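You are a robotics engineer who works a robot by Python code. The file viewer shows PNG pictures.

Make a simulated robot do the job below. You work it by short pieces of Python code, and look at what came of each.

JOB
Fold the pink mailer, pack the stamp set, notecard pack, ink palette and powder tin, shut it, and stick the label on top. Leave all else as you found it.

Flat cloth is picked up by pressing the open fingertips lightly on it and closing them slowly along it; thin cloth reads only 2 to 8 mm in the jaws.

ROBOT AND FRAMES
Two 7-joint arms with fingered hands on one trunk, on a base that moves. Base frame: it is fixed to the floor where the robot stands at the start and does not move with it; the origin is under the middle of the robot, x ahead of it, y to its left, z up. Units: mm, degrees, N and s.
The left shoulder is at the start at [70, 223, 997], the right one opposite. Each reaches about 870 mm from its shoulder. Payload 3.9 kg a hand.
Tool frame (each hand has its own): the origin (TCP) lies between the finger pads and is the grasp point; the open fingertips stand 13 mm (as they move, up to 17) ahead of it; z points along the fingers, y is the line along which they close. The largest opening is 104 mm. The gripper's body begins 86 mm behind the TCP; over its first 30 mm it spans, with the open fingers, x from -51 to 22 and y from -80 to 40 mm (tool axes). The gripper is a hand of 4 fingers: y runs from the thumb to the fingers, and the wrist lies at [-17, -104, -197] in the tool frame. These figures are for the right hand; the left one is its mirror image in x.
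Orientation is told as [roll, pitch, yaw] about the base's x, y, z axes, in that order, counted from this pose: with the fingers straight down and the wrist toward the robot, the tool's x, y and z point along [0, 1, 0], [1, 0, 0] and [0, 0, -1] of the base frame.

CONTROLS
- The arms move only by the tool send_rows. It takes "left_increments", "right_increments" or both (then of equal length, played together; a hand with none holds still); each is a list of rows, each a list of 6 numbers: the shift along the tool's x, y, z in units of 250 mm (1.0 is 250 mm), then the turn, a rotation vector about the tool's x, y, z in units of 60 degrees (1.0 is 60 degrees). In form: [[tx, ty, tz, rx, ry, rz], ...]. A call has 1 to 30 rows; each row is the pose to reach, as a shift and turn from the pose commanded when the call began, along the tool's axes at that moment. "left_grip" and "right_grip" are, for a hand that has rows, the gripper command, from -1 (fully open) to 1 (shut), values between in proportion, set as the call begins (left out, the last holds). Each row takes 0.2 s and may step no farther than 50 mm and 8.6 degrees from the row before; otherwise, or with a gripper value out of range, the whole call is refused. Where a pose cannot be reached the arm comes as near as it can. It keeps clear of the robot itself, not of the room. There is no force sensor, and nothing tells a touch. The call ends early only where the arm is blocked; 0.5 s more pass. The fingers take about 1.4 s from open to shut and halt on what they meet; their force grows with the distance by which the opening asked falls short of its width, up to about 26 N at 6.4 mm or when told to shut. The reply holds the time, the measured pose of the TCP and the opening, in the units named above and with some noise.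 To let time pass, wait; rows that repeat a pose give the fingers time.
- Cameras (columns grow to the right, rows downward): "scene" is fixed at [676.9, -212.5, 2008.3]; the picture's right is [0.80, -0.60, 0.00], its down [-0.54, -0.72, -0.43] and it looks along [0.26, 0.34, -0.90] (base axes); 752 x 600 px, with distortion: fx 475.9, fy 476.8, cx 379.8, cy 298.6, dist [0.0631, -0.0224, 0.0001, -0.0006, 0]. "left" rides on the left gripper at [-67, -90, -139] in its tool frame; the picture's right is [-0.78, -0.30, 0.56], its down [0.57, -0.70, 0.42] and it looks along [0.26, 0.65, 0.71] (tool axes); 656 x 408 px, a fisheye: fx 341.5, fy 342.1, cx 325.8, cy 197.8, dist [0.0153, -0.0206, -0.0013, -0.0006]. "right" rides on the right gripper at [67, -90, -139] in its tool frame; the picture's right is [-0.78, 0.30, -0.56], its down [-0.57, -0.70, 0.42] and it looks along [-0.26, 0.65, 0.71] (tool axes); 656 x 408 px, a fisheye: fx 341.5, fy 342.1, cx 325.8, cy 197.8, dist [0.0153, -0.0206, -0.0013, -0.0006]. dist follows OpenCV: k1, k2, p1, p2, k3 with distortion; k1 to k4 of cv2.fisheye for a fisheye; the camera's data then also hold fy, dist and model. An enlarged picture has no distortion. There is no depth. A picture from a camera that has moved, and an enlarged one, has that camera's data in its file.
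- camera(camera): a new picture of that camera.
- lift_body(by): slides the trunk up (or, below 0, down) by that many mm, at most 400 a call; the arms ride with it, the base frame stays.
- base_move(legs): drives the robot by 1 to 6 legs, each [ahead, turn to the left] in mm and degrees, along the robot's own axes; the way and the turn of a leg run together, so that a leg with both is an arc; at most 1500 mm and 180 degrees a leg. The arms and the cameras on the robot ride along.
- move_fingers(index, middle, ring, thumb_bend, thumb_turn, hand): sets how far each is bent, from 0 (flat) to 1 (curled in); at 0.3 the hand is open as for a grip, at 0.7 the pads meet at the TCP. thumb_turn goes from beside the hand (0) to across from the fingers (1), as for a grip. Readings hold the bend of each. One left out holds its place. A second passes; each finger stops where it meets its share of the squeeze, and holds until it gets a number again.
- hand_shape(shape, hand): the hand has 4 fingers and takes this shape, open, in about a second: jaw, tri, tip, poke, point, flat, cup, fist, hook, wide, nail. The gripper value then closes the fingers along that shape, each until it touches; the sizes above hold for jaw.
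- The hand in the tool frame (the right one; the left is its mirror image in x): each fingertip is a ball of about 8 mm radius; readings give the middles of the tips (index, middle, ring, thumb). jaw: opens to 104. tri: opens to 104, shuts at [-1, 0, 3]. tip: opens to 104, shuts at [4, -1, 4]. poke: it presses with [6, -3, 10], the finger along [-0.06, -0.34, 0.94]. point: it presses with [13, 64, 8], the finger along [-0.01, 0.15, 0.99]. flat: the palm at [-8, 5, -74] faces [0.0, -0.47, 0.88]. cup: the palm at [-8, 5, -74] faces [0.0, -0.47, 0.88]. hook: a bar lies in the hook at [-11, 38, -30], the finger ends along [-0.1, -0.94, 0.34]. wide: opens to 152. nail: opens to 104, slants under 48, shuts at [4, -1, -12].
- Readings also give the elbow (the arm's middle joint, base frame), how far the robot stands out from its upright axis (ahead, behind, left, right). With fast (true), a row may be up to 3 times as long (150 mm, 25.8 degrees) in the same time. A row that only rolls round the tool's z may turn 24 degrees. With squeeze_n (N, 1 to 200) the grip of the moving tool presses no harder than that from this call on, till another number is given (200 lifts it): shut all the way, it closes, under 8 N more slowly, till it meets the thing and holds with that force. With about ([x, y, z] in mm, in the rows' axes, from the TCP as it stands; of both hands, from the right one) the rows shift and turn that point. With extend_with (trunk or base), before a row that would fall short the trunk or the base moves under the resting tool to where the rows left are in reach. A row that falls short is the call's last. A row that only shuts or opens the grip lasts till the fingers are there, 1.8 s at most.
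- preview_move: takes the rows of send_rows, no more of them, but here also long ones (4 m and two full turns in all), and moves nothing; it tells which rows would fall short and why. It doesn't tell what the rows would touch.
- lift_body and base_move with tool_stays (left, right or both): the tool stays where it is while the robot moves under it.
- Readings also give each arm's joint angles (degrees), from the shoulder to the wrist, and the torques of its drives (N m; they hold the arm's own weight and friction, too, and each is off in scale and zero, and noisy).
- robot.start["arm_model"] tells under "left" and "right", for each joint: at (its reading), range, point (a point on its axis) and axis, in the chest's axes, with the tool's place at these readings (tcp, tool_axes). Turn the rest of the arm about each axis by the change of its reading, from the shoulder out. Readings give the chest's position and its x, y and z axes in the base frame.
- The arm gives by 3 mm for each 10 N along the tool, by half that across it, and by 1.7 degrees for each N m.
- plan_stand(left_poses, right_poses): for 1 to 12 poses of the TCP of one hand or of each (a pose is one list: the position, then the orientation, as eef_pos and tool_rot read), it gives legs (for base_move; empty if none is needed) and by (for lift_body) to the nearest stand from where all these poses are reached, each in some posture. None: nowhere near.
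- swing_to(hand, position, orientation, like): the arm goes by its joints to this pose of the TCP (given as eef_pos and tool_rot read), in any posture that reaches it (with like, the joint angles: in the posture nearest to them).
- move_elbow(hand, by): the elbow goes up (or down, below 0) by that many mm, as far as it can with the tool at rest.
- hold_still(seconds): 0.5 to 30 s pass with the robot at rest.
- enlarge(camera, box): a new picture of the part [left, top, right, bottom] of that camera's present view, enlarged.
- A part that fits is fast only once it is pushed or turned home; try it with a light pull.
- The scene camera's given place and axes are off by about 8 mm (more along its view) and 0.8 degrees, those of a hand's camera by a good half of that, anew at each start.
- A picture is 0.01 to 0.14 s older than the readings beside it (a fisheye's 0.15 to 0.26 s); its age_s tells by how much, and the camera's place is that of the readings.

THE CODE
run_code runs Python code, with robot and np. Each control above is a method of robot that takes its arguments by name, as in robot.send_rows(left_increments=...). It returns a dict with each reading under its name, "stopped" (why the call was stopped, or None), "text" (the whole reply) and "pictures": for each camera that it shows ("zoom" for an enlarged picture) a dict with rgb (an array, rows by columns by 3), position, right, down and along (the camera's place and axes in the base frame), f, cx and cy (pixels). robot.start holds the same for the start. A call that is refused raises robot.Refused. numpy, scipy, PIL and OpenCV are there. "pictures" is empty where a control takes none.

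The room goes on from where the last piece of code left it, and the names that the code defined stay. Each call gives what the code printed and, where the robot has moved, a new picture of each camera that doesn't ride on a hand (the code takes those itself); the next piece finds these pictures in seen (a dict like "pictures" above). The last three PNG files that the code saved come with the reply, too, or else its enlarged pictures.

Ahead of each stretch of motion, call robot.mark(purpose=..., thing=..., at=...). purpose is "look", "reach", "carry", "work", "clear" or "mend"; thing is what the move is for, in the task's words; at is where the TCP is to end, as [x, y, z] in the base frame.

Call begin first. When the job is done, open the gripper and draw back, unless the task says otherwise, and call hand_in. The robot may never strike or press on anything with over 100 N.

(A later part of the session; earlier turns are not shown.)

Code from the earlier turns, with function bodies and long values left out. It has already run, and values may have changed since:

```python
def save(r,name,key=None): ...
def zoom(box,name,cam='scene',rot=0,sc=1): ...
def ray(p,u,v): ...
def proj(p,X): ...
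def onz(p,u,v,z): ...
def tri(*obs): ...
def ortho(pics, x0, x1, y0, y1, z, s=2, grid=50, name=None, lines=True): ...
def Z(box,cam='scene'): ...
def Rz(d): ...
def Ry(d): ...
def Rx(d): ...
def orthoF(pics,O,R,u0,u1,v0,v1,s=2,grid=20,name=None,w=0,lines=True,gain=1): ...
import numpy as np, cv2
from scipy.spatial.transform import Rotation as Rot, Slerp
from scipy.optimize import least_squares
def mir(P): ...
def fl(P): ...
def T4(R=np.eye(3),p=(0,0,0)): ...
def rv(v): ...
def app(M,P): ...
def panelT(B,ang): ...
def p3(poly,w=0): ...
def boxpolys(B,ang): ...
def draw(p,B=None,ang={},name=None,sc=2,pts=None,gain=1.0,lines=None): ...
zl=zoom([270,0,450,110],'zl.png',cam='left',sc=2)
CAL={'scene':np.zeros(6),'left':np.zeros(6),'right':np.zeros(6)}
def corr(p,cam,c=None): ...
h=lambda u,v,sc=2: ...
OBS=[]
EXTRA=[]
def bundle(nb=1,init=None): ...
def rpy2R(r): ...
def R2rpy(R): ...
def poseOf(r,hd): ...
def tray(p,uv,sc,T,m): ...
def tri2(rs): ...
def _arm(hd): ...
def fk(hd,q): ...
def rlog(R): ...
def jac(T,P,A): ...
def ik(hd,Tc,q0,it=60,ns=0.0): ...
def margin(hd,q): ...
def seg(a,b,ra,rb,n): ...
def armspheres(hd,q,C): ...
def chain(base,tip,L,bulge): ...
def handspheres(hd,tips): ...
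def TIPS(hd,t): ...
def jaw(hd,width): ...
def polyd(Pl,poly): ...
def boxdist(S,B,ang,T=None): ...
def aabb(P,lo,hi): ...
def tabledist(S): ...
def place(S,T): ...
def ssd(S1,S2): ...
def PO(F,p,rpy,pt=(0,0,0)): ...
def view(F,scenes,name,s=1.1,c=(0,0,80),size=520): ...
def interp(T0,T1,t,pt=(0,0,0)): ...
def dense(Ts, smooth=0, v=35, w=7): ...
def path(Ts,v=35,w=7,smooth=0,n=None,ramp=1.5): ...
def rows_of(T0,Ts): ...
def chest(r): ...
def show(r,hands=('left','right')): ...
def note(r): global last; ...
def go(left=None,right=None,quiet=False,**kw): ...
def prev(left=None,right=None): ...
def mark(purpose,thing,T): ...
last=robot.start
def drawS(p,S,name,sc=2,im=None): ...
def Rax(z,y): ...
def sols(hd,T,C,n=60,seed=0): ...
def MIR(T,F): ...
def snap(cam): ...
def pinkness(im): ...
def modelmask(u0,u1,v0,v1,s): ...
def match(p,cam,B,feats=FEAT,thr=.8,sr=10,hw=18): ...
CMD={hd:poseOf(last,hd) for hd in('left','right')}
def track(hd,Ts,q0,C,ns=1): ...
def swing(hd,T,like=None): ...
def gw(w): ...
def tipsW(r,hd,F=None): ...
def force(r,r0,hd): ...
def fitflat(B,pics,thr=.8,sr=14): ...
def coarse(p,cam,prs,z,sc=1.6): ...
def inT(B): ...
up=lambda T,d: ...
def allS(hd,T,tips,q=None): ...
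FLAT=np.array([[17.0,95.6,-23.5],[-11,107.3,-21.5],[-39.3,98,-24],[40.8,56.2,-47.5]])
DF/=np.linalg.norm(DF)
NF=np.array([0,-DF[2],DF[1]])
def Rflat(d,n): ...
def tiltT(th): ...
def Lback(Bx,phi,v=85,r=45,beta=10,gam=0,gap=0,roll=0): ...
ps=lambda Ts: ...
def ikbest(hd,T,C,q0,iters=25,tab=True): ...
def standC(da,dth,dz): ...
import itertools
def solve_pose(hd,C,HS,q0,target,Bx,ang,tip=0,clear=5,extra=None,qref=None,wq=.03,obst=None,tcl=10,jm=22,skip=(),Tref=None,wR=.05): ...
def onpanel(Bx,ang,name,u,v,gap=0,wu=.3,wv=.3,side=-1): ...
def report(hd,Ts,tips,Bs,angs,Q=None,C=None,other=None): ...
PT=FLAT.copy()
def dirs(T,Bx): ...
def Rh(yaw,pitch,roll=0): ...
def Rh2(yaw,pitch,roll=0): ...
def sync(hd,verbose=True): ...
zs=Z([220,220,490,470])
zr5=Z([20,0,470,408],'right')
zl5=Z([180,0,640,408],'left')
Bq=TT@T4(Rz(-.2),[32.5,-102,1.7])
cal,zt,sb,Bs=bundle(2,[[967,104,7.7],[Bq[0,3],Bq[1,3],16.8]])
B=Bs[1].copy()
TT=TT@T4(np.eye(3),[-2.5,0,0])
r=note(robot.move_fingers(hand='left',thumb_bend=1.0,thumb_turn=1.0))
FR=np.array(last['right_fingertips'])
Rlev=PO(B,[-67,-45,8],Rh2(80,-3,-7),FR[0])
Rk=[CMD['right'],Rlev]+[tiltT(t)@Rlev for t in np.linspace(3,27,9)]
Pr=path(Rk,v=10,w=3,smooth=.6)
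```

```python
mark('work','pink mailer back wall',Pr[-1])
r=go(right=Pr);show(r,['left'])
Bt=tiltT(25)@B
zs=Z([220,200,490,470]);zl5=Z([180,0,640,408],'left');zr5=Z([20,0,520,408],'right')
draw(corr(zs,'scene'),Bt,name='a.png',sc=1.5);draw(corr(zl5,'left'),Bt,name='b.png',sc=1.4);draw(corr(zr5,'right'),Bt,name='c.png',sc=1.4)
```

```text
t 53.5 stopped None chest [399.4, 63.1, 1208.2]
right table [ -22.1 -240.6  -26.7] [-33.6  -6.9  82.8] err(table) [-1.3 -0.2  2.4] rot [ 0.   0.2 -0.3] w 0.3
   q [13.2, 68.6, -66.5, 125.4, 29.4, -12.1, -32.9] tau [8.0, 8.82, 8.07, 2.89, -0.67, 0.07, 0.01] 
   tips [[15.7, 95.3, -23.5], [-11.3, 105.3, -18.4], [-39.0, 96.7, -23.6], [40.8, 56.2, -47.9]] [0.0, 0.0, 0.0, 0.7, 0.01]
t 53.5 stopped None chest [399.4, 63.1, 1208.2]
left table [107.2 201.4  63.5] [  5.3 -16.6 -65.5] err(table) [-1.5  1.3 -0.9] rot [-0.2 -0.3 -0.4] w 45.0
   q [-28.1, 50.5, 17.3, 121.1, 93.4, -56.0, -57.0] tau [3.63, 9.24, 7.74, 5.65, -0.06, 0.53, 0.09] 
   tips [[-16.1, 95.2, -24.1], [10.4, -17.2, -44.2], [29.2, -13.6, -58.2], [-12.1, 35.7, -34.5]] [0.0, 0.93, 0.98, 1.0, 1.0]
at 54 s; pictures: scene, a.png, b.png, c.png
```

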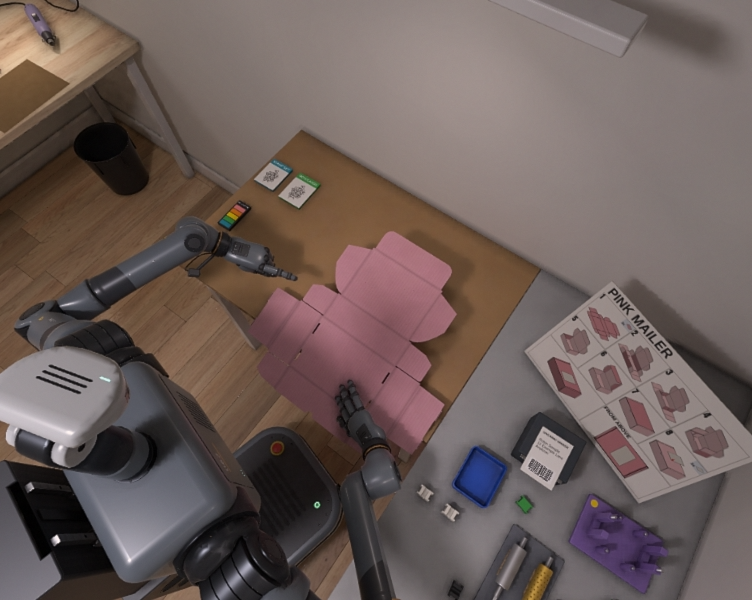

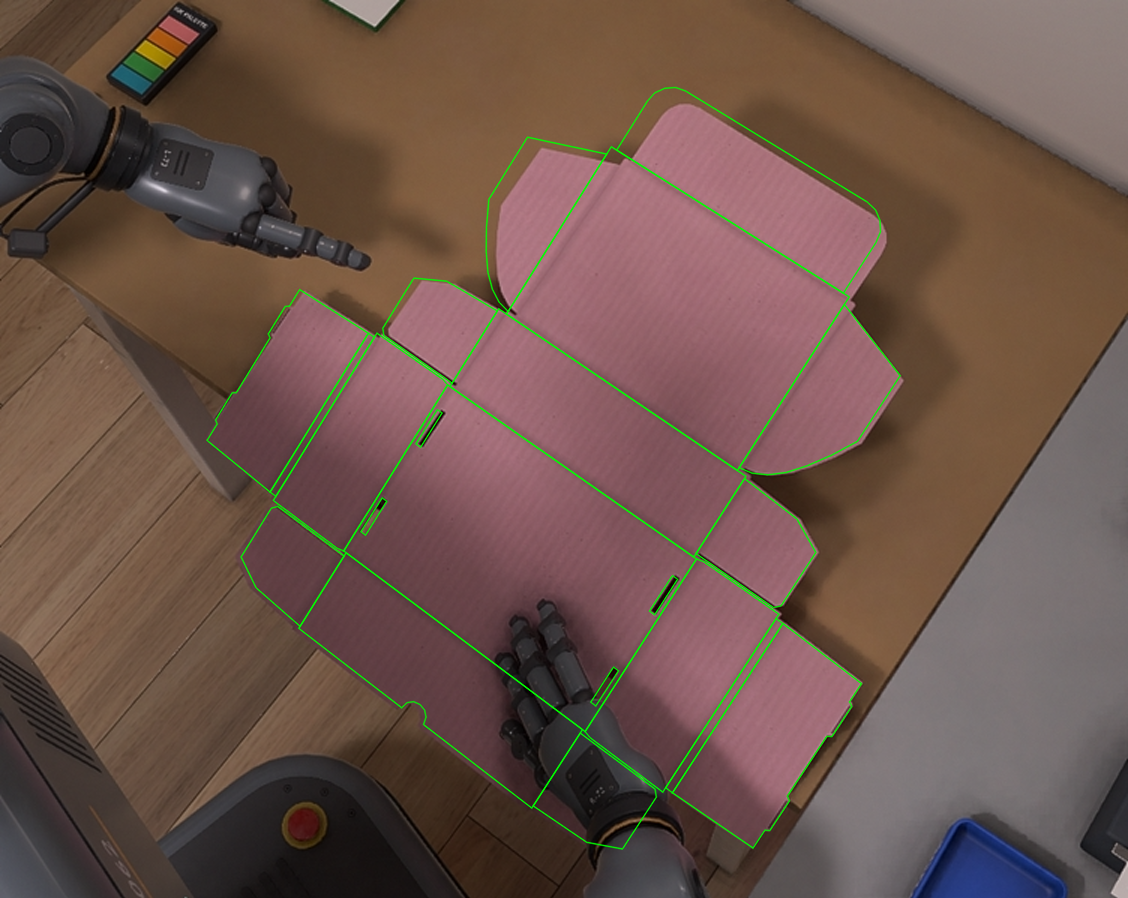

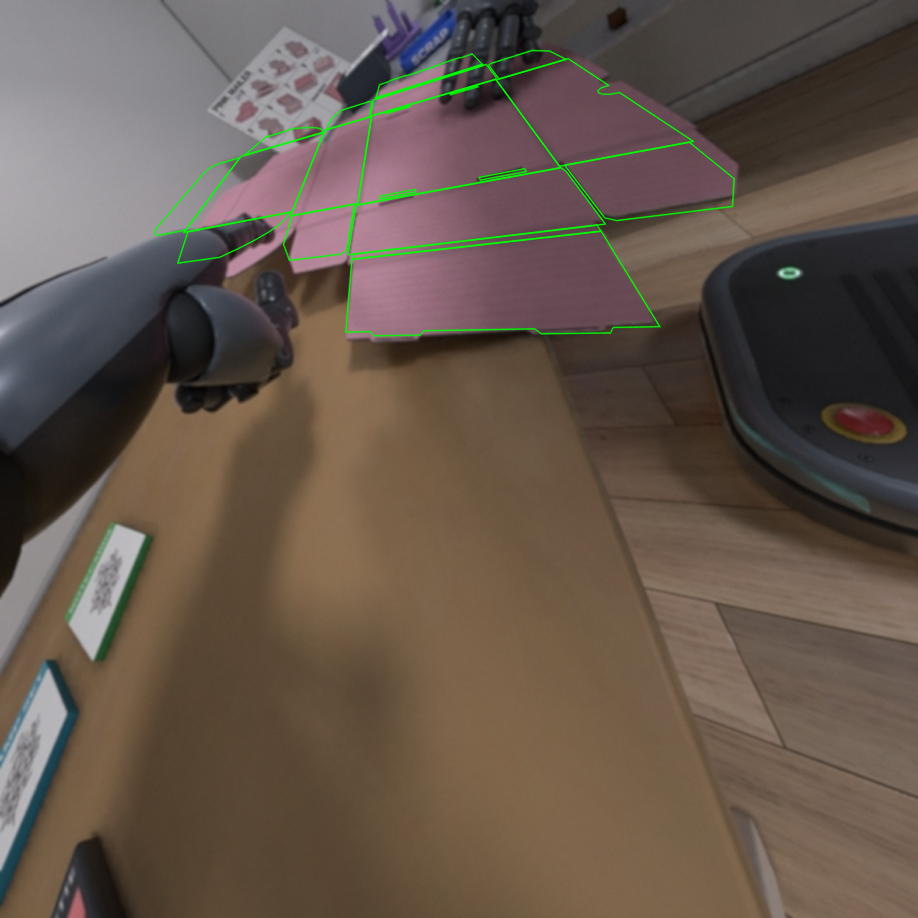

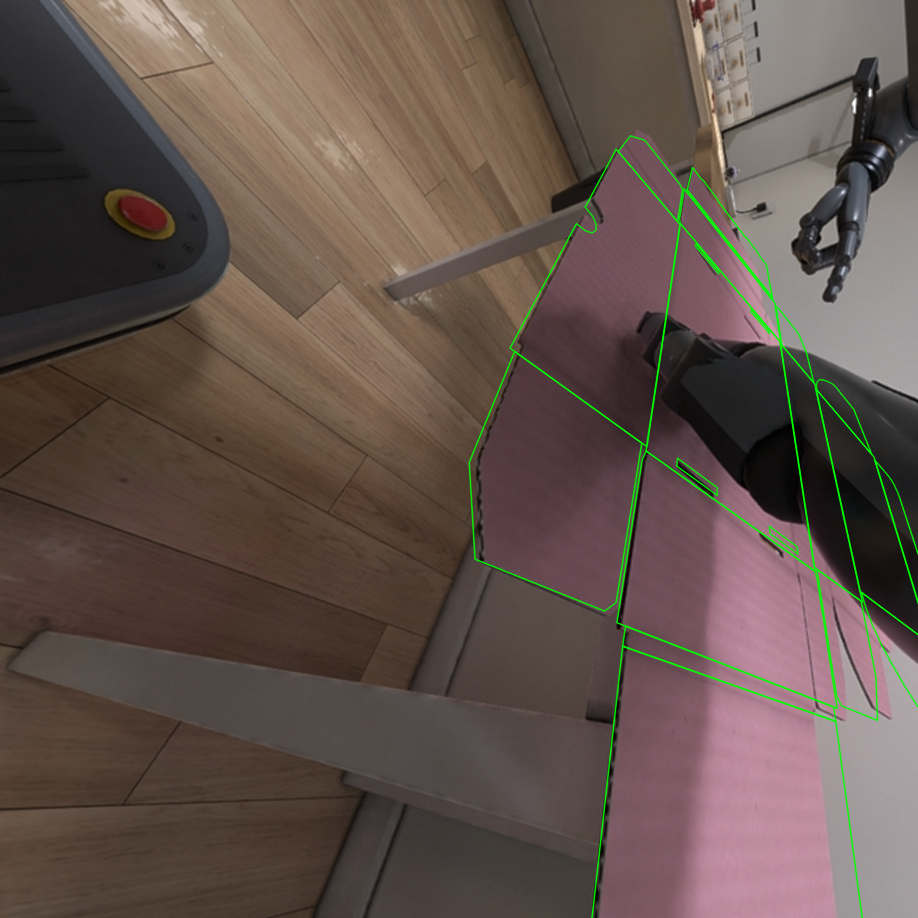

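```python
def fitbox(B0_,ang0,picks,free,pose=('x','y','yaw'),prior=60):
    def mk(x):
        d=dict(zip(pose,x[:len(pose)]))
        Bx=tiltT(d.get('tilt',0))@B0_@T4(Rz(d.get('yaw',0))@Ry(d.get('pitch',0))@Rx(d.get('roll',0)),[d.get('x',0),d.get('y',0),d.get('z',0)])
        a=dict(ang0);a.update(zip(free,x[len(pose):]));return Bx,a
    Qs=[(corr(p,c),sc,pk) for p,c,sc,pk in picks]
    x0=np.array([0.]*len(pose)+[ang0.get(n,0) for n in free],float)
    def res(x,pr=False):
        Bx,a=mk(x);T=panelT(Bx,a);out=[(x-x0)/prior]
        for q,sc,pk in Qs:
            X=np.array([app(T[n],[u,v,0]) for uv,n,(u,v) in pk]);d=np.linalg.norm(X-q['position'],axis=1)
            e=(proj(q,X)-np.array([h(*uv,sc) for uv,n,_ in pk]))*(d/q['f'])[:,None]
            if pr: print('  mm',np.linalg.norm(e,axis=1))
            out.append(e.ravel())
        return np.concatenate(out)
    s=least_squares(res,x0,loss='soft_l1',f_scale=2);res(s.x,True);sd=np.sqrt(np.diag(np.linalg.inv(s.jac.T@s.jac)))*1.5
    print({k:(round(float(v),1),round(float(e),1)) for k,v,e in zip(list(pose)+list(free),s.x,sd)});return mk(s.x)
Bt,ang=fitbox(B,{},[(zs,'scene',1.5,[((301,291),'iL',(73,270.5)),((208,440),'iL',(-73,270.5)),((860,684),'iR',(73,-270.5)),((420,281),'eBL',(133.3,191.5)),((817,552),'eBR',(133.3,-191.5)),((542,149),'fL',(276,172.7)),((904,381),'fR',(276,-172.7)),((623,160),'lid',(304.7,109.7)),((855,304),'lid',(304.7,-109.7)),((241,557),'eFL',(-133.3,191.5)),((432,428),'base',(41.6,113.9)),((665,596),'base',(41.6,-113.9))]),
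(zl5,'left',1.4,[((347,338),'iL',(73,270.5)),((294,271),'eBL',(133.3,191.5)),((229,275),'fL',(218.5,172.7))])],['B','lid'],pose=('x','y','yaw','tilt'))
T_=panelT(Bt,ang);print(app(np.linalg.inv(TT),[app(T_[n],[u,v,-1.6]) for n,u,v in (('B',80,117),('B',150,117),('lid',304,110),('T',371,80))]))
PTL=np.array(last['left_fingertips']);HS=handspheres('left',PTL);C=chest(last)
for q in ([31,58,-63,57,-12,66,20],[23,52,-26,69,135,-69,-131]):
  q=np.array(q,float)
  for Bx,a in ((Bt,ang),(B,{'B':50}),(B,{'B':95}),(B,{'B':120})):
        q,T,c,rp=solve_pose('left',C,HS,q,onpanel(Bx,a,'B',138,95),Bx,a,tip=0,qref=q,clear=2,tcl=6)
        print('  ',a,q.round(0),round(c),rp,np.array([B[:3,:3].T@T[:3,:3]@v for v in (DF,NF)]).ravel()*100,app(np.linalg.inv(B)@T,PTL[0]))
```

```text
mm [1.6 1.5 1.9 0.7 0.9 1.3 0.5 1.  1.  2.  1.1 0.9]
  mm [2.2 1.1 4.8]
{'x': (-0.0, 0.5), 'y': (-0.6, 0.6), 'yaw': (-0.1, 0.1), 'tilt': (22.5, 1.2), 'B': (-6.3, 3.8), 'lid': (-0.7, 4.1)}
[[104.3  16.   43.2]
 [171.5  15.7  62.8]
 [319.8   8.1 104.2]
 [384.2 -22.2 122.2]]
   {'B': np.float64(-6.267391495469846), 'lid': np.float64(-0.6635722424466189)} [ 41.  60. -85.  59.   5.  64.  24.] 7 {'err': 3.2, 'box': ('eBL', -1.3), 'tab': 5.4, 'jm': 51, 'ob': None} [-12.4 -99.2  -0.7  35.6  -3.8 -93.4] [136.5 101.7  51.9]
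   {'B': 50} [ 44.  61. -86.  60.  -0.  62.  20.] 0 {'err': 0.0, 'box': ('eBL', 1.4), 'tab': 6.0, 'jm': 53, 'ob': None} [-22.2 -96.9 -10.5  46.4  -1.  -88.6] [123.5  95.   39.1]
   {'B': 95} [ 43.  62. -87.  64.  -1.  68.  20.] 0 {'err': 0.0, 'box': ('eBL', 12.8), 'tab': 13.0, 'jm': 47, 'ob': None} [-32.5 -94.5  -2.   40.3 -12.  -90.7] [82.1 95.  59.2]
   {'B': 120} [ 42.  62. -88.  66.  -2.  69.  20.] 0 {'err': 0.0, 'box': ('eBL', 13.6), 'tab': 6.0, 'jm': 46, 'ob': None} [-37.6 -92.7  -0.1  36.3 -14.6 -92. ] [56.4 95.  55.1]
   {'B': np.float64(-6.267391495469846), 'lid': np.float64(-0.6635722424466189)} [  25.   52.  -30.   66.  135.  -68. -120.] 7 {'err': 3.2, 'box': ('eBL', -1.3), 'tab': 5.1, 'jm': 29, 'ob': None} [-12.3 -99.2  -0.5  35.1  -3.9 -93.6] [136.5 101.5  51.9]
   {'B': 50} [  26.   52.  -32.   69.  130.  -68. -124.] 0 {'err': 0.0, 'box': ('eBL', 1.3), 'tab': 6.0, 'jm': 34, 'ob': None} [-22.3 -96.9 -10.8  45.9  -0.6 -88.8] [123.5  95.   39.1]
   {'B': 95} [  25.   54.  -32.   73.  133.  -74. -124.] 0 {'err': 0.0, 'box': ('eBL', 14.0), 'tab': 20.5, 'jm': 31, 'ob': None} [-35.1 -93.4  -5.8  41.7 -10.  -90.3] [82.1 95.  59.2]
   {'B': 120} [  24.   54.  -33.   75.  133.  -76. -124.] 0 {'err': 0.0, 'box': ('eBL', 15.5), 'tab': 13.2, 'jm': 31, 'ob': None} [-40.6 -91.3  -3.7  37.7 -13.  -91.7] [56.4 95.  55.1]
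at 54 s; pictures: none, as the robot has not moved
```

```python
def Lpt(Bx,a,name,u,v,gap,d,n,F=None):
    p=app(panelT(Bx,a)[name],[u,v,-9.6-gap]);F=B if F is None else F
    R=F[:3,:3]@Rflat(d,n);return T4(R,p-R@PTL[0])
d0,n0=[-.16,-1,-.10],[.36,0,-.93]
Lin=Lpt(Bt,ang,'B',148,96,2,d0,n0)
Lpre=Lpt(Bt,ang,'B',158,215,3,d0,n0)
Pl=path([CMD['left'],up(Lpre,35),Lpre,Lin],v=25,w=6,smooth=1.0)
Q,E=track('left',Pl,last['left_joint angles'],C);print(E.max())
report('left',Pl,PTL,Bt,ang,Q,C)
prev(left=Pl)
view(B,[(Bt,ang,[allS('left',Lin,PTL),armspheres('left',Q[-1],C)])],'v.png',s=1.0,c=(130,200,100))
```

```text
0.0003364231491089489
0 iL:52#30 eBL:54#0 sL:67#0 | table 80#16 jm 25 [-26.  51.  17. 119.  95. -57. -60.] 
1 iL:50#30 eBL:50#0 sL:67#0 | table 76#16 jm 30 [-21.  51.  15. 114.  99. -60. -68.] 
2 eBL:46#0 iL:51#30 sL:68#0 | table 72#16 jm 37 [-16.  50.  13. 107. 103. -64. -75.] 
3 eBL:42#0 iL:55#30 sL:69#0 | table 68#16 jm 43 [-10.  50.  11. 101. 106. -69. -82.] 
4 eBL:39#0 iL:63#30 sL:71#0 | table 64#16 jm 42 [ -4.  49.   9.  94. 108. -73. -89.] 
5 eBL:37#0 fL:67#0 iL:72#30 | table 60#16 jm 37 [  2.  49.   7.  86. 109. -78. -95.] 
6 eBL:36#0 fL:63#0 sL:77#0 | table 56#16 jm 31 [   9.   48.    5.   77.  110.  -84. -102.] 
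7 eBL:35#0 fL:58#0 sL:80#0 | table 49#16 jm 26 [  17.   46.    2.   67.  110.  -89. -110.] 
8 eBL:27#0 fL:54#0 sL:75#0 | table 28#16 jm 23 [  23.   44.   -0.   56.  108.  -92. -117.] 
9 eBL:17#0 fL:44#0 sL:69#0 | table 15#16 jm 25 [  22.   42.   -1.   57.  107.  -90. -118.] 
10 eBL:7#0 fL:28#0 B:48#0 | table 14#16 jm 27 [  21.   41.   -2.   61.  107.  -88. -115.] 
11 eBL:4#10 fL:13#0 B:26#0 | table 13#16 jm 30 [  20.   40.   -3.   65.  106.  -85. -113.] 
12 eBL:2#9 fL:5#0 B:6#0 | table 13#16 jm 32 [  19.   39.   -4.   68.  105.  -83. -111.] 
13 fL:-6#18 eBL:-0#9 B:0#10 | table 12#16 jm 35 [  19.   37.   -5.   71.  104.  -80. -109.] 
14 fL:-11#18 B:-1#9 eBL:-1#8 | table 12#16 jm 35 [  19.   37.   -6.   71.  104.  -80. -108.] 
every row is in reach
at 54 s; pictures: scene, v.png
```

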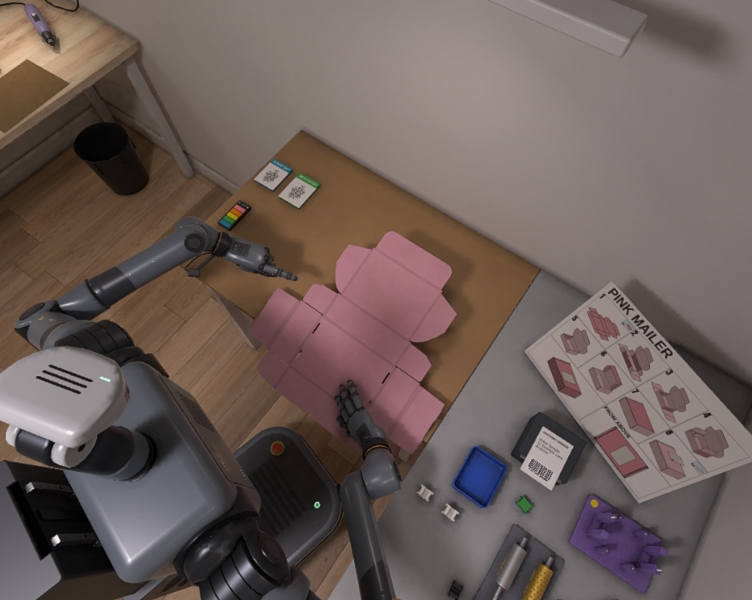

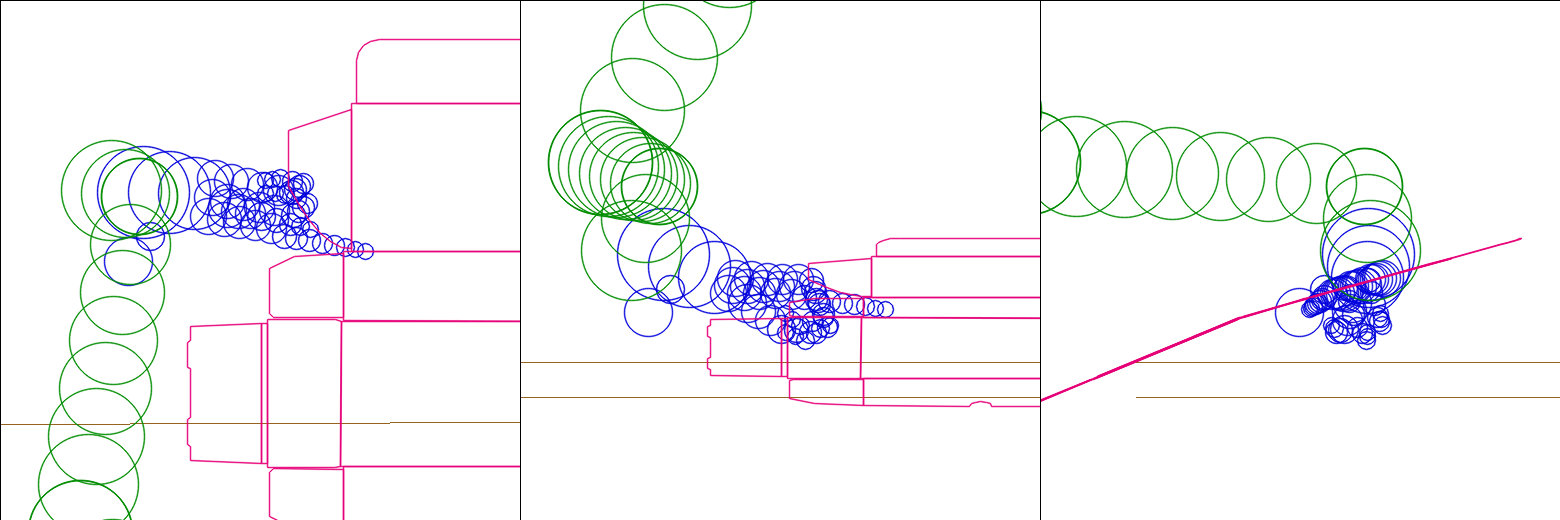

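```python
for u,d0,n0 in ((143,[-.10,-1,-.06],[.15,0,-1]),(146,[-.08,-1,-.08],[.1,0,-1]),(146,[-.05,-1,-.08],[.2,0,-1])):
    Lin=Lpt(Bt,ang,'B',u,100,2,d0,n0);report('left',[Lin],PTL,Bt,ang)
```

```text
0 eBL:-3#6 B:-0#9 lid:3#10 | table -1#16  
0 eBL:-3#7 B:-1#9 fL:1#9 | table 0#16  
0 eBL:-4#6 B:-1#9 lid:1#10 | table 4#16
at 54 s; pictures: none, as the robot has not moved
```

```python
Bt2=tiltT(7.5)@Bt
d0,n0=[-.10,-1,-.05],[.3,0,-1]
Lin=Lpt(Bt2,ang,'B',144,98,3,d0,n0);Lpre=Lpt(Bt2,ang,'B',152,212,7,d0,n0)
Pl=path([CMD['left'],up(Lpre,12),Lpre,Lin],v=25,w=6,smooth=.8)
Q,E=track('left',Pl,last['left_joint angles'],C);print(E.max())
report('left',Pl,PTL,Bt2,ang,Q,C)
Pr=path([CMD['right']]+[tiltT(t)@CMD['right'] for t in (4,8)],n=5)
prev(left=Pl,right=Pr)
mark('reach','pink mailer back wall',Lin)
r=go(left=Pl,right=Pr)
zs=Z([220,200,490,470]);zl5=Z([180,0,640,408],'left')
draw(corr(zs,'scene'),Bt2,ang,name='a.png',sc=1.5);draw(corr(zl5,'left'),Bt2,ang,name='b.png',sc=1.4)
```

```text
4.734504872008948e-05
0 eBL:35#0 iL:40#30 sL:57#0 | table 79#16 jm 25 [-26.  51.  17. 119.  95. -57. -60.] 
1 eBL:29#0 iL:38#30 sL:57#0 | table 73#16 jm 31 [-21.  50.  15. 113. 100. -61. -68.] 
2 eBL:24#0 iL:40#30 sL:57#0 | table 66#16 jm 38 [-15.  50.  13. 106. 104. -65. -76.] 
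3 eBL:20#0 iL:46#30 sL:58#0 | table 60#16 jm 45 [ -9.  49.  11.  99. 107. -70. -83.] 
4 eBL:17#0 iL:55#30 sL:60#0 | table 53#16 jm 40 [ -3.  48.   9.  91. 110. -75. -90.] 
5 eBL:17#0 fL:58#0 sL:63#0 | table 47#16 jm 34 [  3.  47.   7.  82. 111. -81. -97.] 
6 eBL:20#0 fL:57#0 sL:67#0 | table 39#16 jm 29 [  11.   46.    4.   72.  112.  -86. -105.] 
7 eBL:16#0 fL:51#0 sL:65#0 | table 26#16 jm 26 [  16.   44.    2.   65.  111.  -89. -110.] 
8 eBL:8#0 fL:34#0 B:52#0 | table 24#16 jm 29 [  15.   42.    1.   69.  110.  -86. -107.] 
9 eBL:4#10 fL:19#0 B:29#0 | table 24#16 jm 31 [  14.   41.   -0.   73.  109.  -84. -105.] 
10 eBL:2#8 B:9#0 fL:9#0 | table 24#16 jm 34 [  13.   40.   -1.   76.  108.  -81. -103.] 
11 eBL:0#7 B:2#10 lid:5#10 | table 24#16 jm 37 [  13.   38.   -3.   78.  107.  -78. -101.] 
12 eBL:-1#7 B:1#9 lid:3#10 | table 24#16 jm 37 [  13.   38.   -3.   79.  106.  -78. -101.] 
every row is in reach
t 56.7 stopped None chest [400.2, 62.4, 1206.8]
left table [203.1  61.8  11.2] [  19.1  -30.2 -106.2] err(table) [-0.8  0.5  1.3] rot [-0.5  0.1 -0.5] w 44.8
   q [12.9, 37.4, -2.5, 79.3, 105.9, -78.1, -100.4] tau [11.3, 8.56, 6.06, 7.04, 0.78, 0.04, 0.06] 
   tips [[-16.1, 95.2, -24.1], [10.9, -6.9, -55.0], [29.9, -9.3, -60.7], [-12.1, 35.7, -34.5]] [0.0, 0.99, 1.0, 1.0, 1.0]
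right table [ -15.9 -241.   -30.8] [-41.6  -7.7  83.7] err(table) [ 0.7 -0.7  1. ] rot [ 0.3  0.2 -0.2] w 95.9
   q [3.7, 64.0, -60.0, 122.3, 20.1, -7.4, -36.1] tau [6.7, 7.36, 8.16, 4.34, -0.71, 0.33, 0.06] 
   tips [[15.8, 92.8, -24.4], [-11.3, 105.3, -18.4], [-39.0, 96.7, -23.6], [42.3, 56.4, -46.8]] [0.03, 0.0, 0.0, 0.33, 0.0]
at 57 s; pictures: scene, a.png, b.png
```

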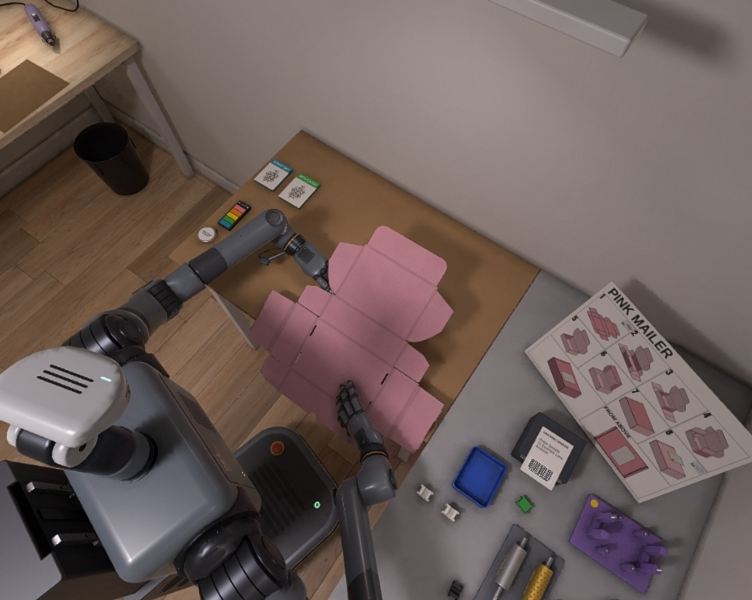

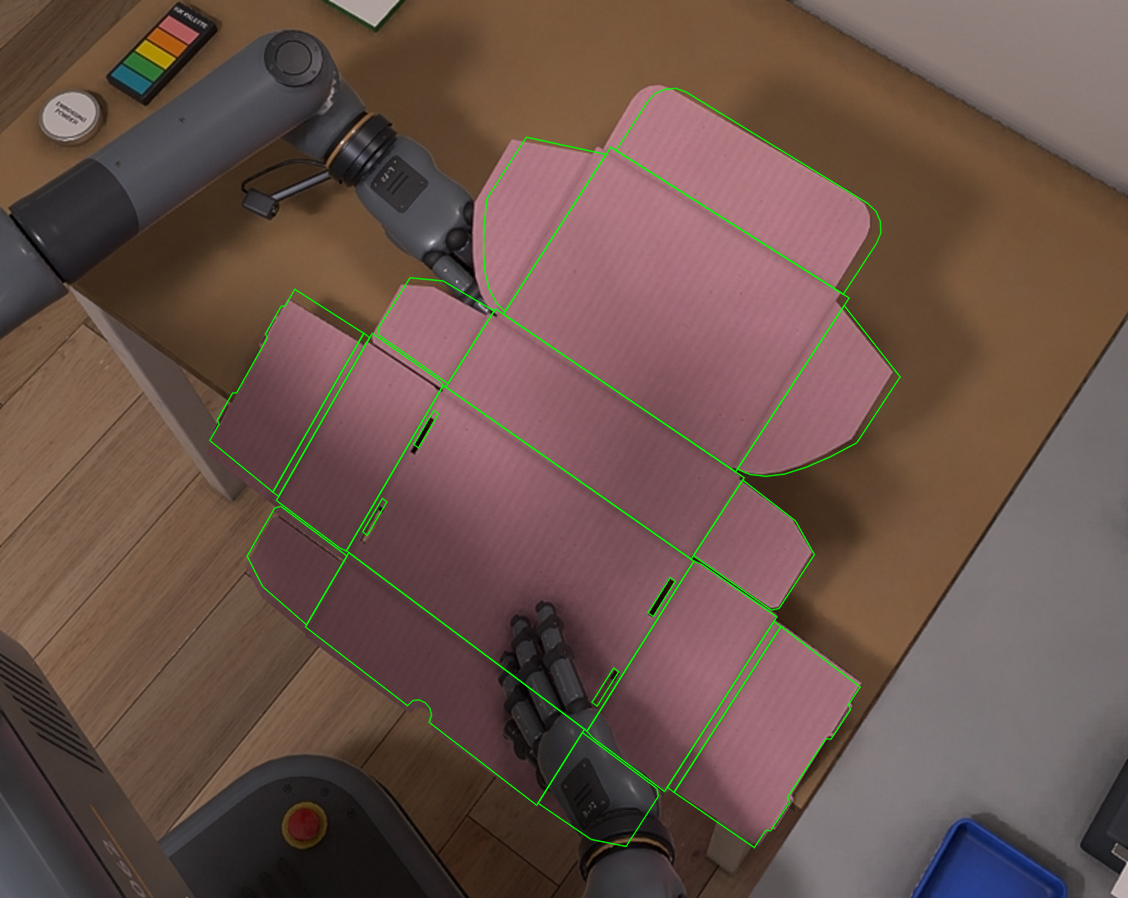

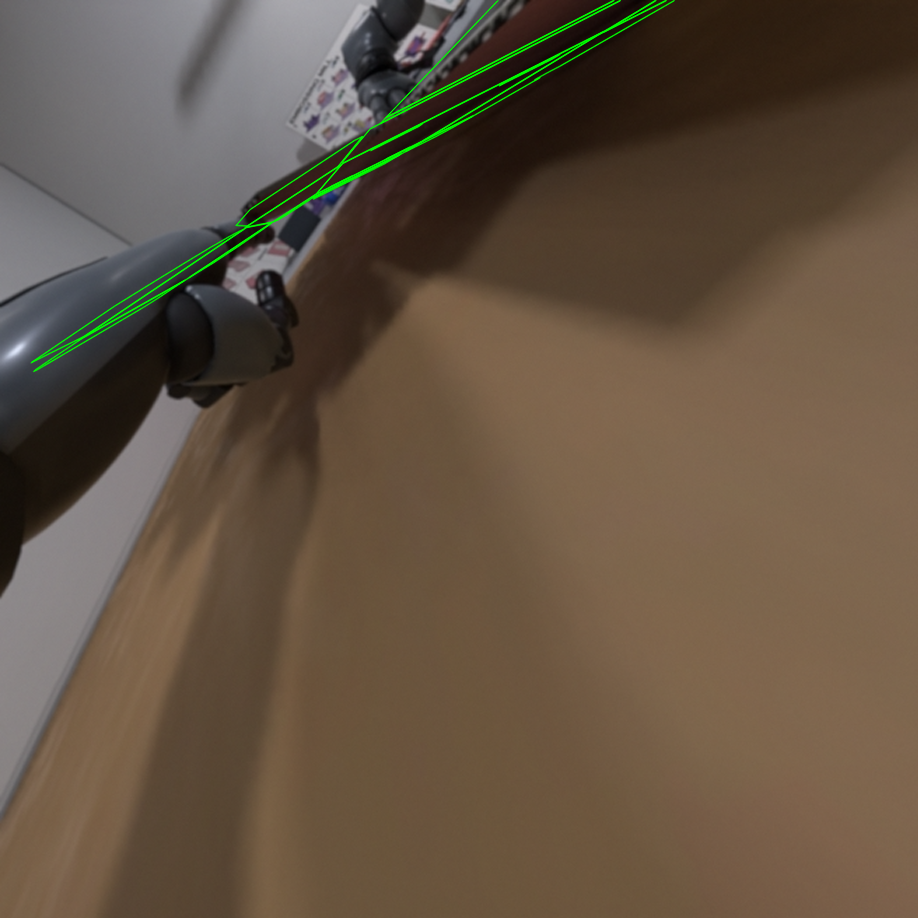

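```python
zsa=zoom([240,215,470,460],'a.png',sc=2)
```

```text
at 57 s; pictures: a.png
```

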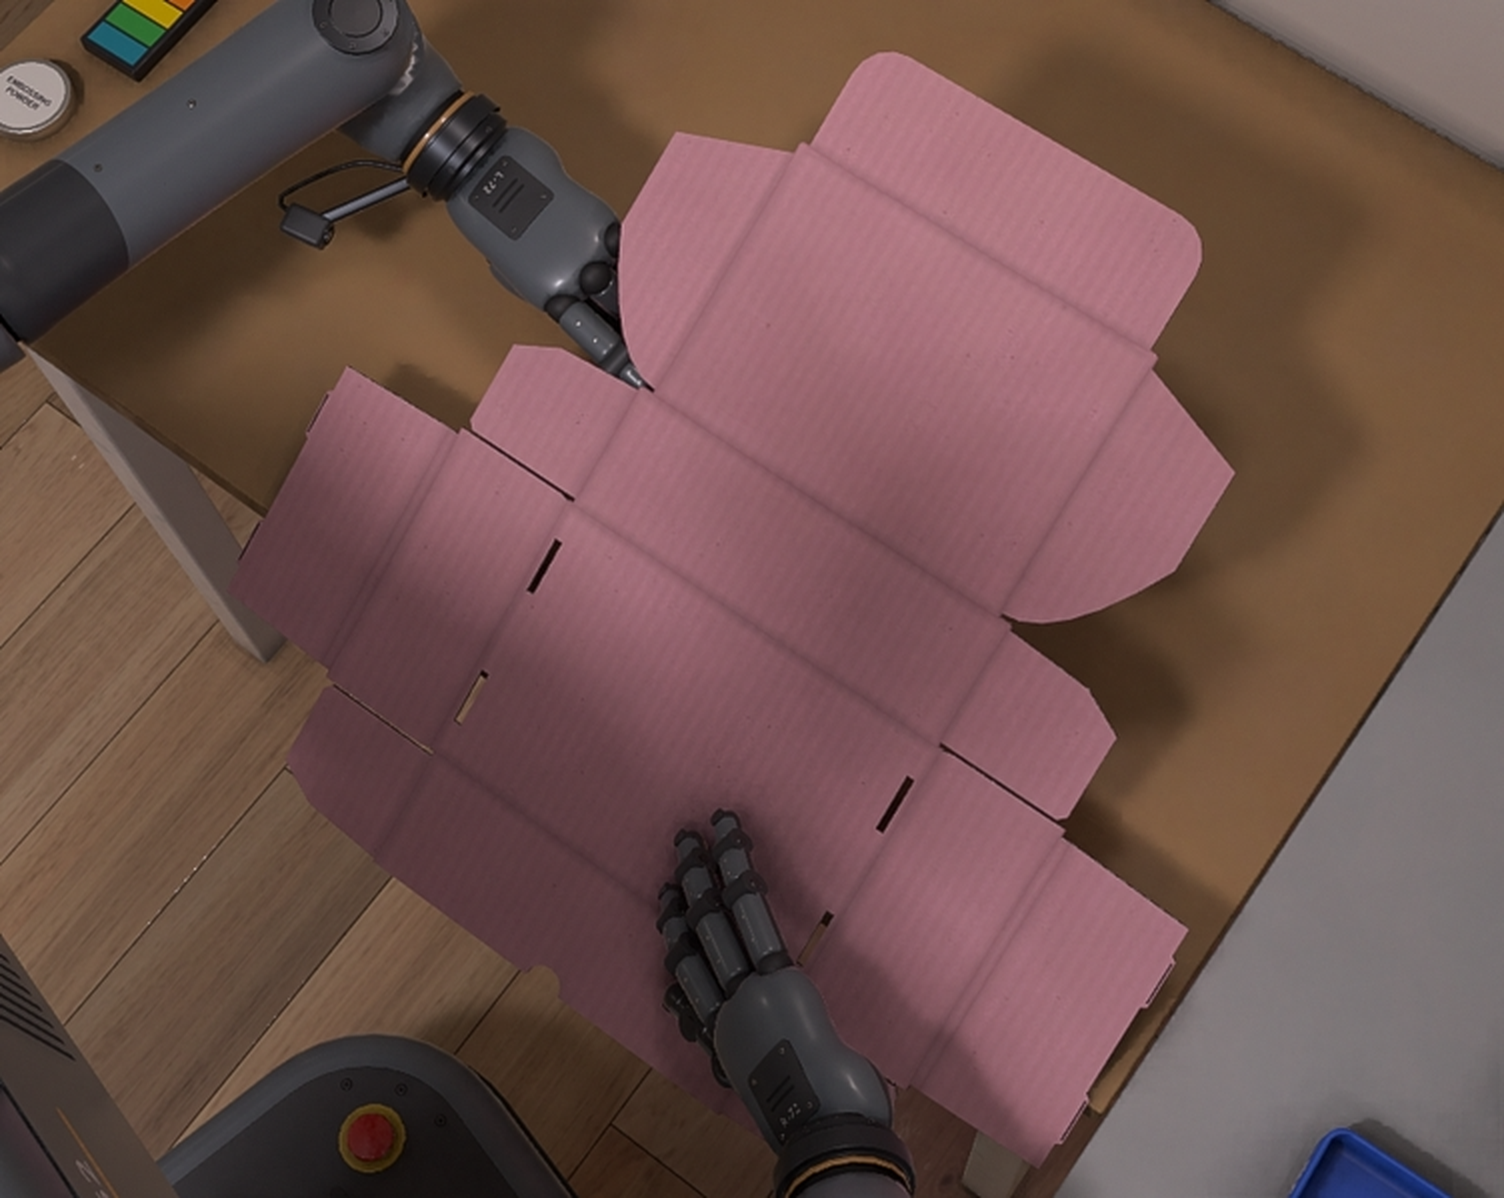

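```python
Bt2,ang=fitbox(B,{},[(zsa,'scene',2,[((347,367),'iL',(73,270.5)),((229,597),'iL',(-73,270.5)),((1187,931),'iR',(73,-270.5)),((1039,1165),'iR',(-73,-270.5)),((513,346),'eBL',(133.3,191.5)),((1116,738),'eBR',(133.3,-191.5)),((676,132),'fL',(276,172.7)),((1234,473),'fR',(276,-172.7)),((801,143),'lid',(304.7,109.7)),((1158,356),'lid',(304.7,-109.7)),((286,767),'eFL',(-133.3,191.5)),((544,566),'base',(41.6,113.9)),((471,697),'base',(-41.6,113.9)),((895,804),'base',(41.6,-113.9))])],['B','lid'],pose=('x','y','yaw','tilt'))
print(inT(Bt2))
report('left',[poseOf(last,'left')],last['left_fingertips'],Bt2,ang);report('right',[poseOf(last,'right')],last['right_fingertips'],Bt2,ang)
print(tipsW(last,'right',Bt2),tipsW(last,'left',panelT(Bt2,ang)['B']))
# holder candidates
FR=FLAT.copy();HSR=handspheres('right',FR)
for u,v,yaw,pitch in itertools.product((15,30),(-10,),(40,60,80),(0,15,30)):
    T=PO(B,[u,v,8],Rh2(yaw,pitch,-3),FR[1]);q,s=ikbest('right',T,C,last['right_joint angles'],iters=6);S=np.vstack([place(HSR,T),armspheres('right',q,C)[3:]])
    o=[]
    for a,ns in (({'B':110},('B','lid','fR','eBR','T')),({'B':125},('B','lid','fR','eBR','T')),({'F':110},('F','eFR')),({'F':125},('F','eFR'))):
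        D=boxdist(S,B,a);o.append(round(min(D[n].min() for n in ns)))
    print(u,v,yaw,pitch,o,round(s),q.round(0))
```

```text
mm [0.4 2.6 1.5 2.5 0.1 0.6 0.8 0.7 0.9 1.  3.5 0.8 0.8 0.4]
{'x': (-4.0, 0.5), 'y': (-2.1, 0.5), 'yaw': (1.4, 0.1), 'tilt': (30.1, 0.9), 'B': (-3.5, 4.4), 'lid': (-1.9, 5.7)}
(array([  23.8, -102.2,   15.8]), array([ -0.7, -30.1,   1.5]))
0 fL:2#8 B:3#9 lid:3#10 | table 32#16  
0 base:-2#0 F:7#0 eFR:26#30 | table 1#1  
[[ -64.   -44.     6. ]
 [ -34.4  -36.8    6.3]
 [ -10.5  -50.7   16.4]
 [-100.8  -75.1   20.3]] [[150.6  96.6 -13.8]
 [184.4 194.7 -50.2]
 [204.2 197.4 -50.3]
 [157.2 151.1 -39.1]]
15 -10 40 0 [36, 27, -14, -11] 17 [-16.  15. -39. 127.  11. -70. -19.]
15 -10 40 15 [35, -24, -9, -12] 18 [ -1.  16. -44. 126.  10. -91.  -5.]
15 -10 40 30 [-16, -33, 0, -6] 19 [ 38.  37. -66. 125.  44. -94.  30.]
15 -10 60 0 [28, 1, -13, -12] 20 [  0.  32. -37. 124.  40. -68. -29.]
15 -10 60 15 [21, -30, -11, -7] 21 [  6.  21. -39. 123.  28. -91. -24.]
15 -10 60 30 [-38, -23, -3, -3] 22 [ 36.  37. -60. 122.  47. -93.   4.]
15 -10 80 0 [0, -31, 7, -11] 30 [ 26.  49. -52. 114.  72. -58. -43.]
15 -10 80 15 [-21, -21, 4, -10] 27 [ 23.  36. -45. 117.  53. -83. -35.]
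15 -10 80 30 [-46, -19, 3, -6] 27 [ 42.  39. -61. 117.  54. -88. -18.]
30 -10 40 0 [22, 15, -15, -10] 19 [-13.  14. -38. 125.  12. -70. -18.]
30 -10 40 15 [21, -35, -8, -8] 20 [  1.  16. -44. 124.  12. -91.  -5.]
30 -10 40 30 [-30, -28, 11, 0] 21 [ 40.  37. -66. 123.  45. -93.  29.]
30 -10 60 0 [14, -14, -13, -12] 23 [  3.  31. -37. 121.  41. -68. -29.]
30 -10 60 15 [6, -37, 1, -10] 24 [  9.  21. -38. 120.  30. -91. -24.]
30 -10 60 30 [-50, -19, 11, -4] 24 [ 42.  39. -64. 120.  51. -89.   5.]
30 -10 80 0 [-12, -33, 22, 3] 33 [ 29.  47. -52. 111.  73. -58. -44.]
30 -10 80 15 [-33, -19, 18, 0] 30 [ 25.  35. -45. 114.  54. -82. -35.]
30 -10 80 30 [-45, -18, 18, 1] 29 [ 48.  41. -66. 115.  59. -84. -17.]
at 57 s; pictures: none, as the robot has not moved
```

```python
PTL=np.array(last['left_fingertips'])
Bfl=tiltT(-30.1)@Bt2;print(inT(Bfl));B=Bfl.copy();B[2,3]=801.7
def Bth(t): return tiltT(t)@B
dL=lambda phi:([-.12-.25*min(1,max(phi,0)/90),-1,-.09-.06*min(1,max(phi,0)/50)],[.3+.12*min(1,max(phi,0)/50),0,-1])
# stage 1: ease to 22.5 deg
L1=Lpt(Bth(22.5),{'B':0},'B',146,97,1,*dL(0));R1=tiltT(-10)@CMD['right']
Rhold=PO(B,[25,-15,8],Rh2(48,0,-1),FLAT[1])
def Rho(t,gap): return tiltT(t)@up(PO(B,[25,-15,8],Rh2(48,t*.6,t*.3-1),FLAT[1]),gap)
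Pl1=path([CMD['left'],L1],n=4);Pr1=path([CMD['right'],R1],n=4)
Pr2=path([R1,up(R1,22),Rho(22.5,20),Rho(22.5,6)],v=22,w=6,smooth=.8)
st=[(22.5*(1-s),0+62*s) for s in np.linspace(0,1,9)[1:]]
Pr3=[Rho(t,-7*min(1,(22.5-t)/8)) for t,p in st];Pl3=[Lpt(Bth(t),{'B':p},'B',146-6*p/62,97,0,*dL(p)) for t,p in st]
Pl=Pl1+[L1]*len(Pr2)+Pl3;Pr=Pr1+Pr2+Pr3
Bs_=[Bth(t) for t in np.linspace(28,22.5,4)]+[Bth(22.5)]*len(Pr2)+[Bth(t) for t,p in st];As=[{}]*(4+len(Pr2))+[{'B':p} for t,p in st]
Q,E=track('right',Pr,last['right_joint angles'],C);report('right',Pr,FLAT,Bs_,As,Q,C)
Q,E=track('left',Pl1+Pl3,last['left_joint angles'],C);report('left',Pl1+Pl3,PTL,Bs_[:4]+Bs_[-8:],As[:4]+As[-8:],Q,C)
prev(left=Pl,right=Pr)
```

```text
(array([  28.5, -102.2,    1.7]), array([-0. , -0. ,  1.3]))
0 base:-4#0 F:5#0 eFR:26#29 | table 5#1 jm 22 [  5.  64. -61. 122.  21.  -7. -36.] 
1 base:-2#0 F:6#0 eFR:28#30 | table 5#1 jm 21 [  9.  67. -64. 123.  25. -10. -33.] 
2 base:-1#0 F:7#0 eFR:30#30 | table 5#1 jm 19 [ 14.  68. -68. 125.  29. -12. -32.] 
3 base:-2#0 F:7#0 eFR:29#30 | table 5#1 jm 19 [ 16.  69. -69. 125.  31. -12. -31.] 
4 base:5#0 F:12#0 eFR:35#30 | table 10#1 jm 18 [ 16.  70. -69. 126.  31. -13. -31.] 
5 base:20#0 F:31#0 eFR:53#30 | table 25#1 jm 14 [ 14.  70. -64. 130.  29. -18. -26.] 
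6 base:23#0 F:40#0 eFR:63#29 | table 27#0 jm 13 [ 10.  67. -60. 131.  26. -25. -20.] 
7 base:23#1 F:48#0 B:60#2 | table 27#0 jm 11 [  8.  63. -58. 133.  24. -31. -15.] 
8 base:23#1 B:54#2 F:55#3 | table 28#0 jm 10 [  6.  60. -56. 134.  21. -37. -10.] 
9 base:22#1 B:49#2 F:61#3 | table 30#0 jm 9 [  6.  57. -55. 135.  20. -44.  -4.] 
10 base:21#1 B:44#2 F:66#3 | table 34#0 jm 9 [  5.  54. -55. 135.  18. -50.   1.] 
11 base:13#1 B:36#2 F:66#3 | table 30#0 jm 10 [  6.  50. -55. 134.  17. -55.   5.] 
12 base:6#1 B:33#2 F:60#3 | table 23#0 jm 11 [  6.  49. -55. 133.  16. -54.   5.] 
13 base:-2#1 B:30#2 F:51#3 | table 14#0 jm 13 [  7.  49. -55. 131.  19. -53.   4.] 
14 base:-5#1 B:30#2 F:47#3 | table 10#0 jm 14 [  8.  49. -55. 130.  21. -53.   4.] 
15 base:-7#1 B:30#2 F:43#3 | table 6#0 jm 15 [  8.  49. -55. 129.  23. -52.   3.] 
16 base:-7#1 B:30#2 F:41#3 | table 4#0 jm 16 [  9.  49. -55. 128.  25. -52.   3.] 
17 base:-7#1 B:30#2 F:38#3 | table 2#0 jm 16 [  9.  49. -55. 128.  27. -52.   3.] 
18 base:-7#1 B:30#2 F:36#3 | table -0#1 jm 17 [ 10.  49. -55. 127.  30. -52.   2.] 
19 base:-7#1 B:30#2 F:34#3 | table -3#1 jm 17 [ 11.  49. -55. 127.  32. -52.   2.] 
20 base:-7#1 B:30#2 F:32#31 | table -5#1 jm 18 [ 11.  49. -55. 126.  34. -52.   1.] 
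0 fL:3#8 B:4#9 eBL:4#8 | table 30#16 jm 37 [  13.   37.   -3.   79.  105.  -78. -101.] 
1 eBL:3#8 B:3#9 fL:3#8 | table 25#16 jm 37 [  13.   37.   -3.   79.  105.  -78. -101.] 
2 eBL:1#8 B:2#9 fL:2#18 | table 21#16 jm 38 [  13.   38.   -4.   78.  104.  -77. -101.] 
3 fL:-3#18 eBL:-3#8 B:-2#9 | table 20#16 jm 38 [  14.   38.   -4.   78.  104.  -77. -101.] 
4 eBL:-3#8 B:-3#9 fL:-1#9 | table 23#16 jm 37 [  14.   38.   -4.   78.  104.  -78. -102.] 
5 eBL:-2#8 B:-2#9 fL:-1#8 | table 24#16 jm 36 [  15.   38.   -5.   78.  103.  -79. -103.] 
6 B:-2#9 eBL:-2#9 fL:0#8 | table 25#16 jm 36 [  16.   38.   -5.   77.  103.  -79. -104.] 
7 B:-1#9 eBL:-1#9 fL:1#9 | table 26#16 jm 35 [  16.   38.   -5.   77.  103.  -80. -105.] 
8 B:-0#9 eBL:-0#9 lid:1#10 | table 26#30 jm 34 [  16.   38.   -6.   77.  103.  -81. -106.] 
9 B:-0#0 eBL:0#9 lid:2#10 | table 25#30 jm 34 [  17.   38.   -6.   77.  103.  -81. -107.] 
10 B:-0#0 eBL:1#9 lid:3#10 | table 24#30 jm 33 [  17.   38.   -6.   77.  103.  -82. -108.] 
11 B:0#0 eBL:2#9 lid:4#10 | table 21#30 jm 32 [  17.   38.   -7.   76.  103.  -83. -109.] 
every row is in reach
at 57 s; pictures: scene
```

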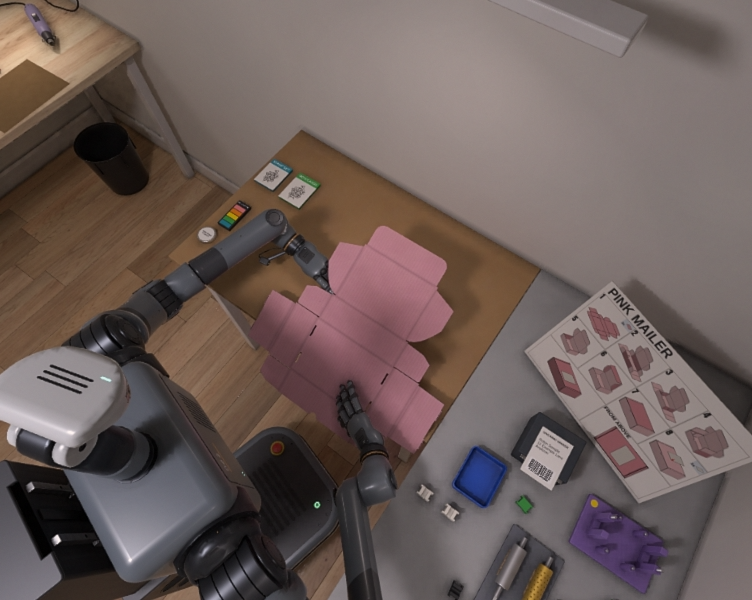

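```python
mark('work','pink mailer back wall',Pl[-1])
r=go(left=Pl,right=Pr)
ang={'B':62}
def looks(Bx,a,box=[230,190,480,460],cams=('left','right'),sc=1.8,overlay=True):
    global zs,zl,zr_
    zs=Z(box);draw(corr(zs,'scene'),Bx if overlay else None,a,name='a.png',sc=sc)
    if 'left' in cams: zl=Z([180,0,640,408],'left');draw(corr(zl,'left'),Bx if overlay else None,a,name='b.png',sc=1.4)
    if 'right' in cams: zr_=Z([16,0,476,408],'right');draw(corr(zr_,'right'),Bx if overlay else None,a,name='c.png',sc=1.4)
looks(B,ang)
```

```text
t 61.5 stopped None chest [399.7, 63.3, 1206.4]
left table [202.4  59.6  -1.1] [  23.5  -23.4 -117.5] err(table) [ 1.   2.1 -0.3] rot [ 0.1  0.1 -0.5] w 44.1
   q [16.8, 37.8, -6.2, 76.6, 102.5, -82.7, -108.4] tau [12.83, 7.38, 4.54, 8.65, 1.64, -0.94, 0.17] 
   tips [[-16.2, 93.7, -22.7], [10.9, -6.9, -55.0], [29.9, -9.3, -60.7], [-12.1, 35.7, -34.5]] [0.0, 0.99, 1.0, 1.0, 1.0]
right table [ -23.9 -188.6  -13.2] [-1.9 -2.4 50.1] err(table) [0.3 2.4 5.8] rot [-2.4 -0.8 -0.7] w 95.9
   q [10.3, 50.2, -54.2, 127.6, 33.4, -49.1, 0.6] tau [8.02, 6.4, 6.68, 0.49, -0.74, -0.68, 0.19] 
   tips [[16.3, 95.0, -24.0], [-10.5, 107.8, -20.8], [-39.0, 96.7, -23.6], [42.3, 56.4, -46.8]] [0.0, 0.0, 0.0, 0.33, 0.0]
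at 61 s; pictures: scene, a.png, b.png, c.png
```

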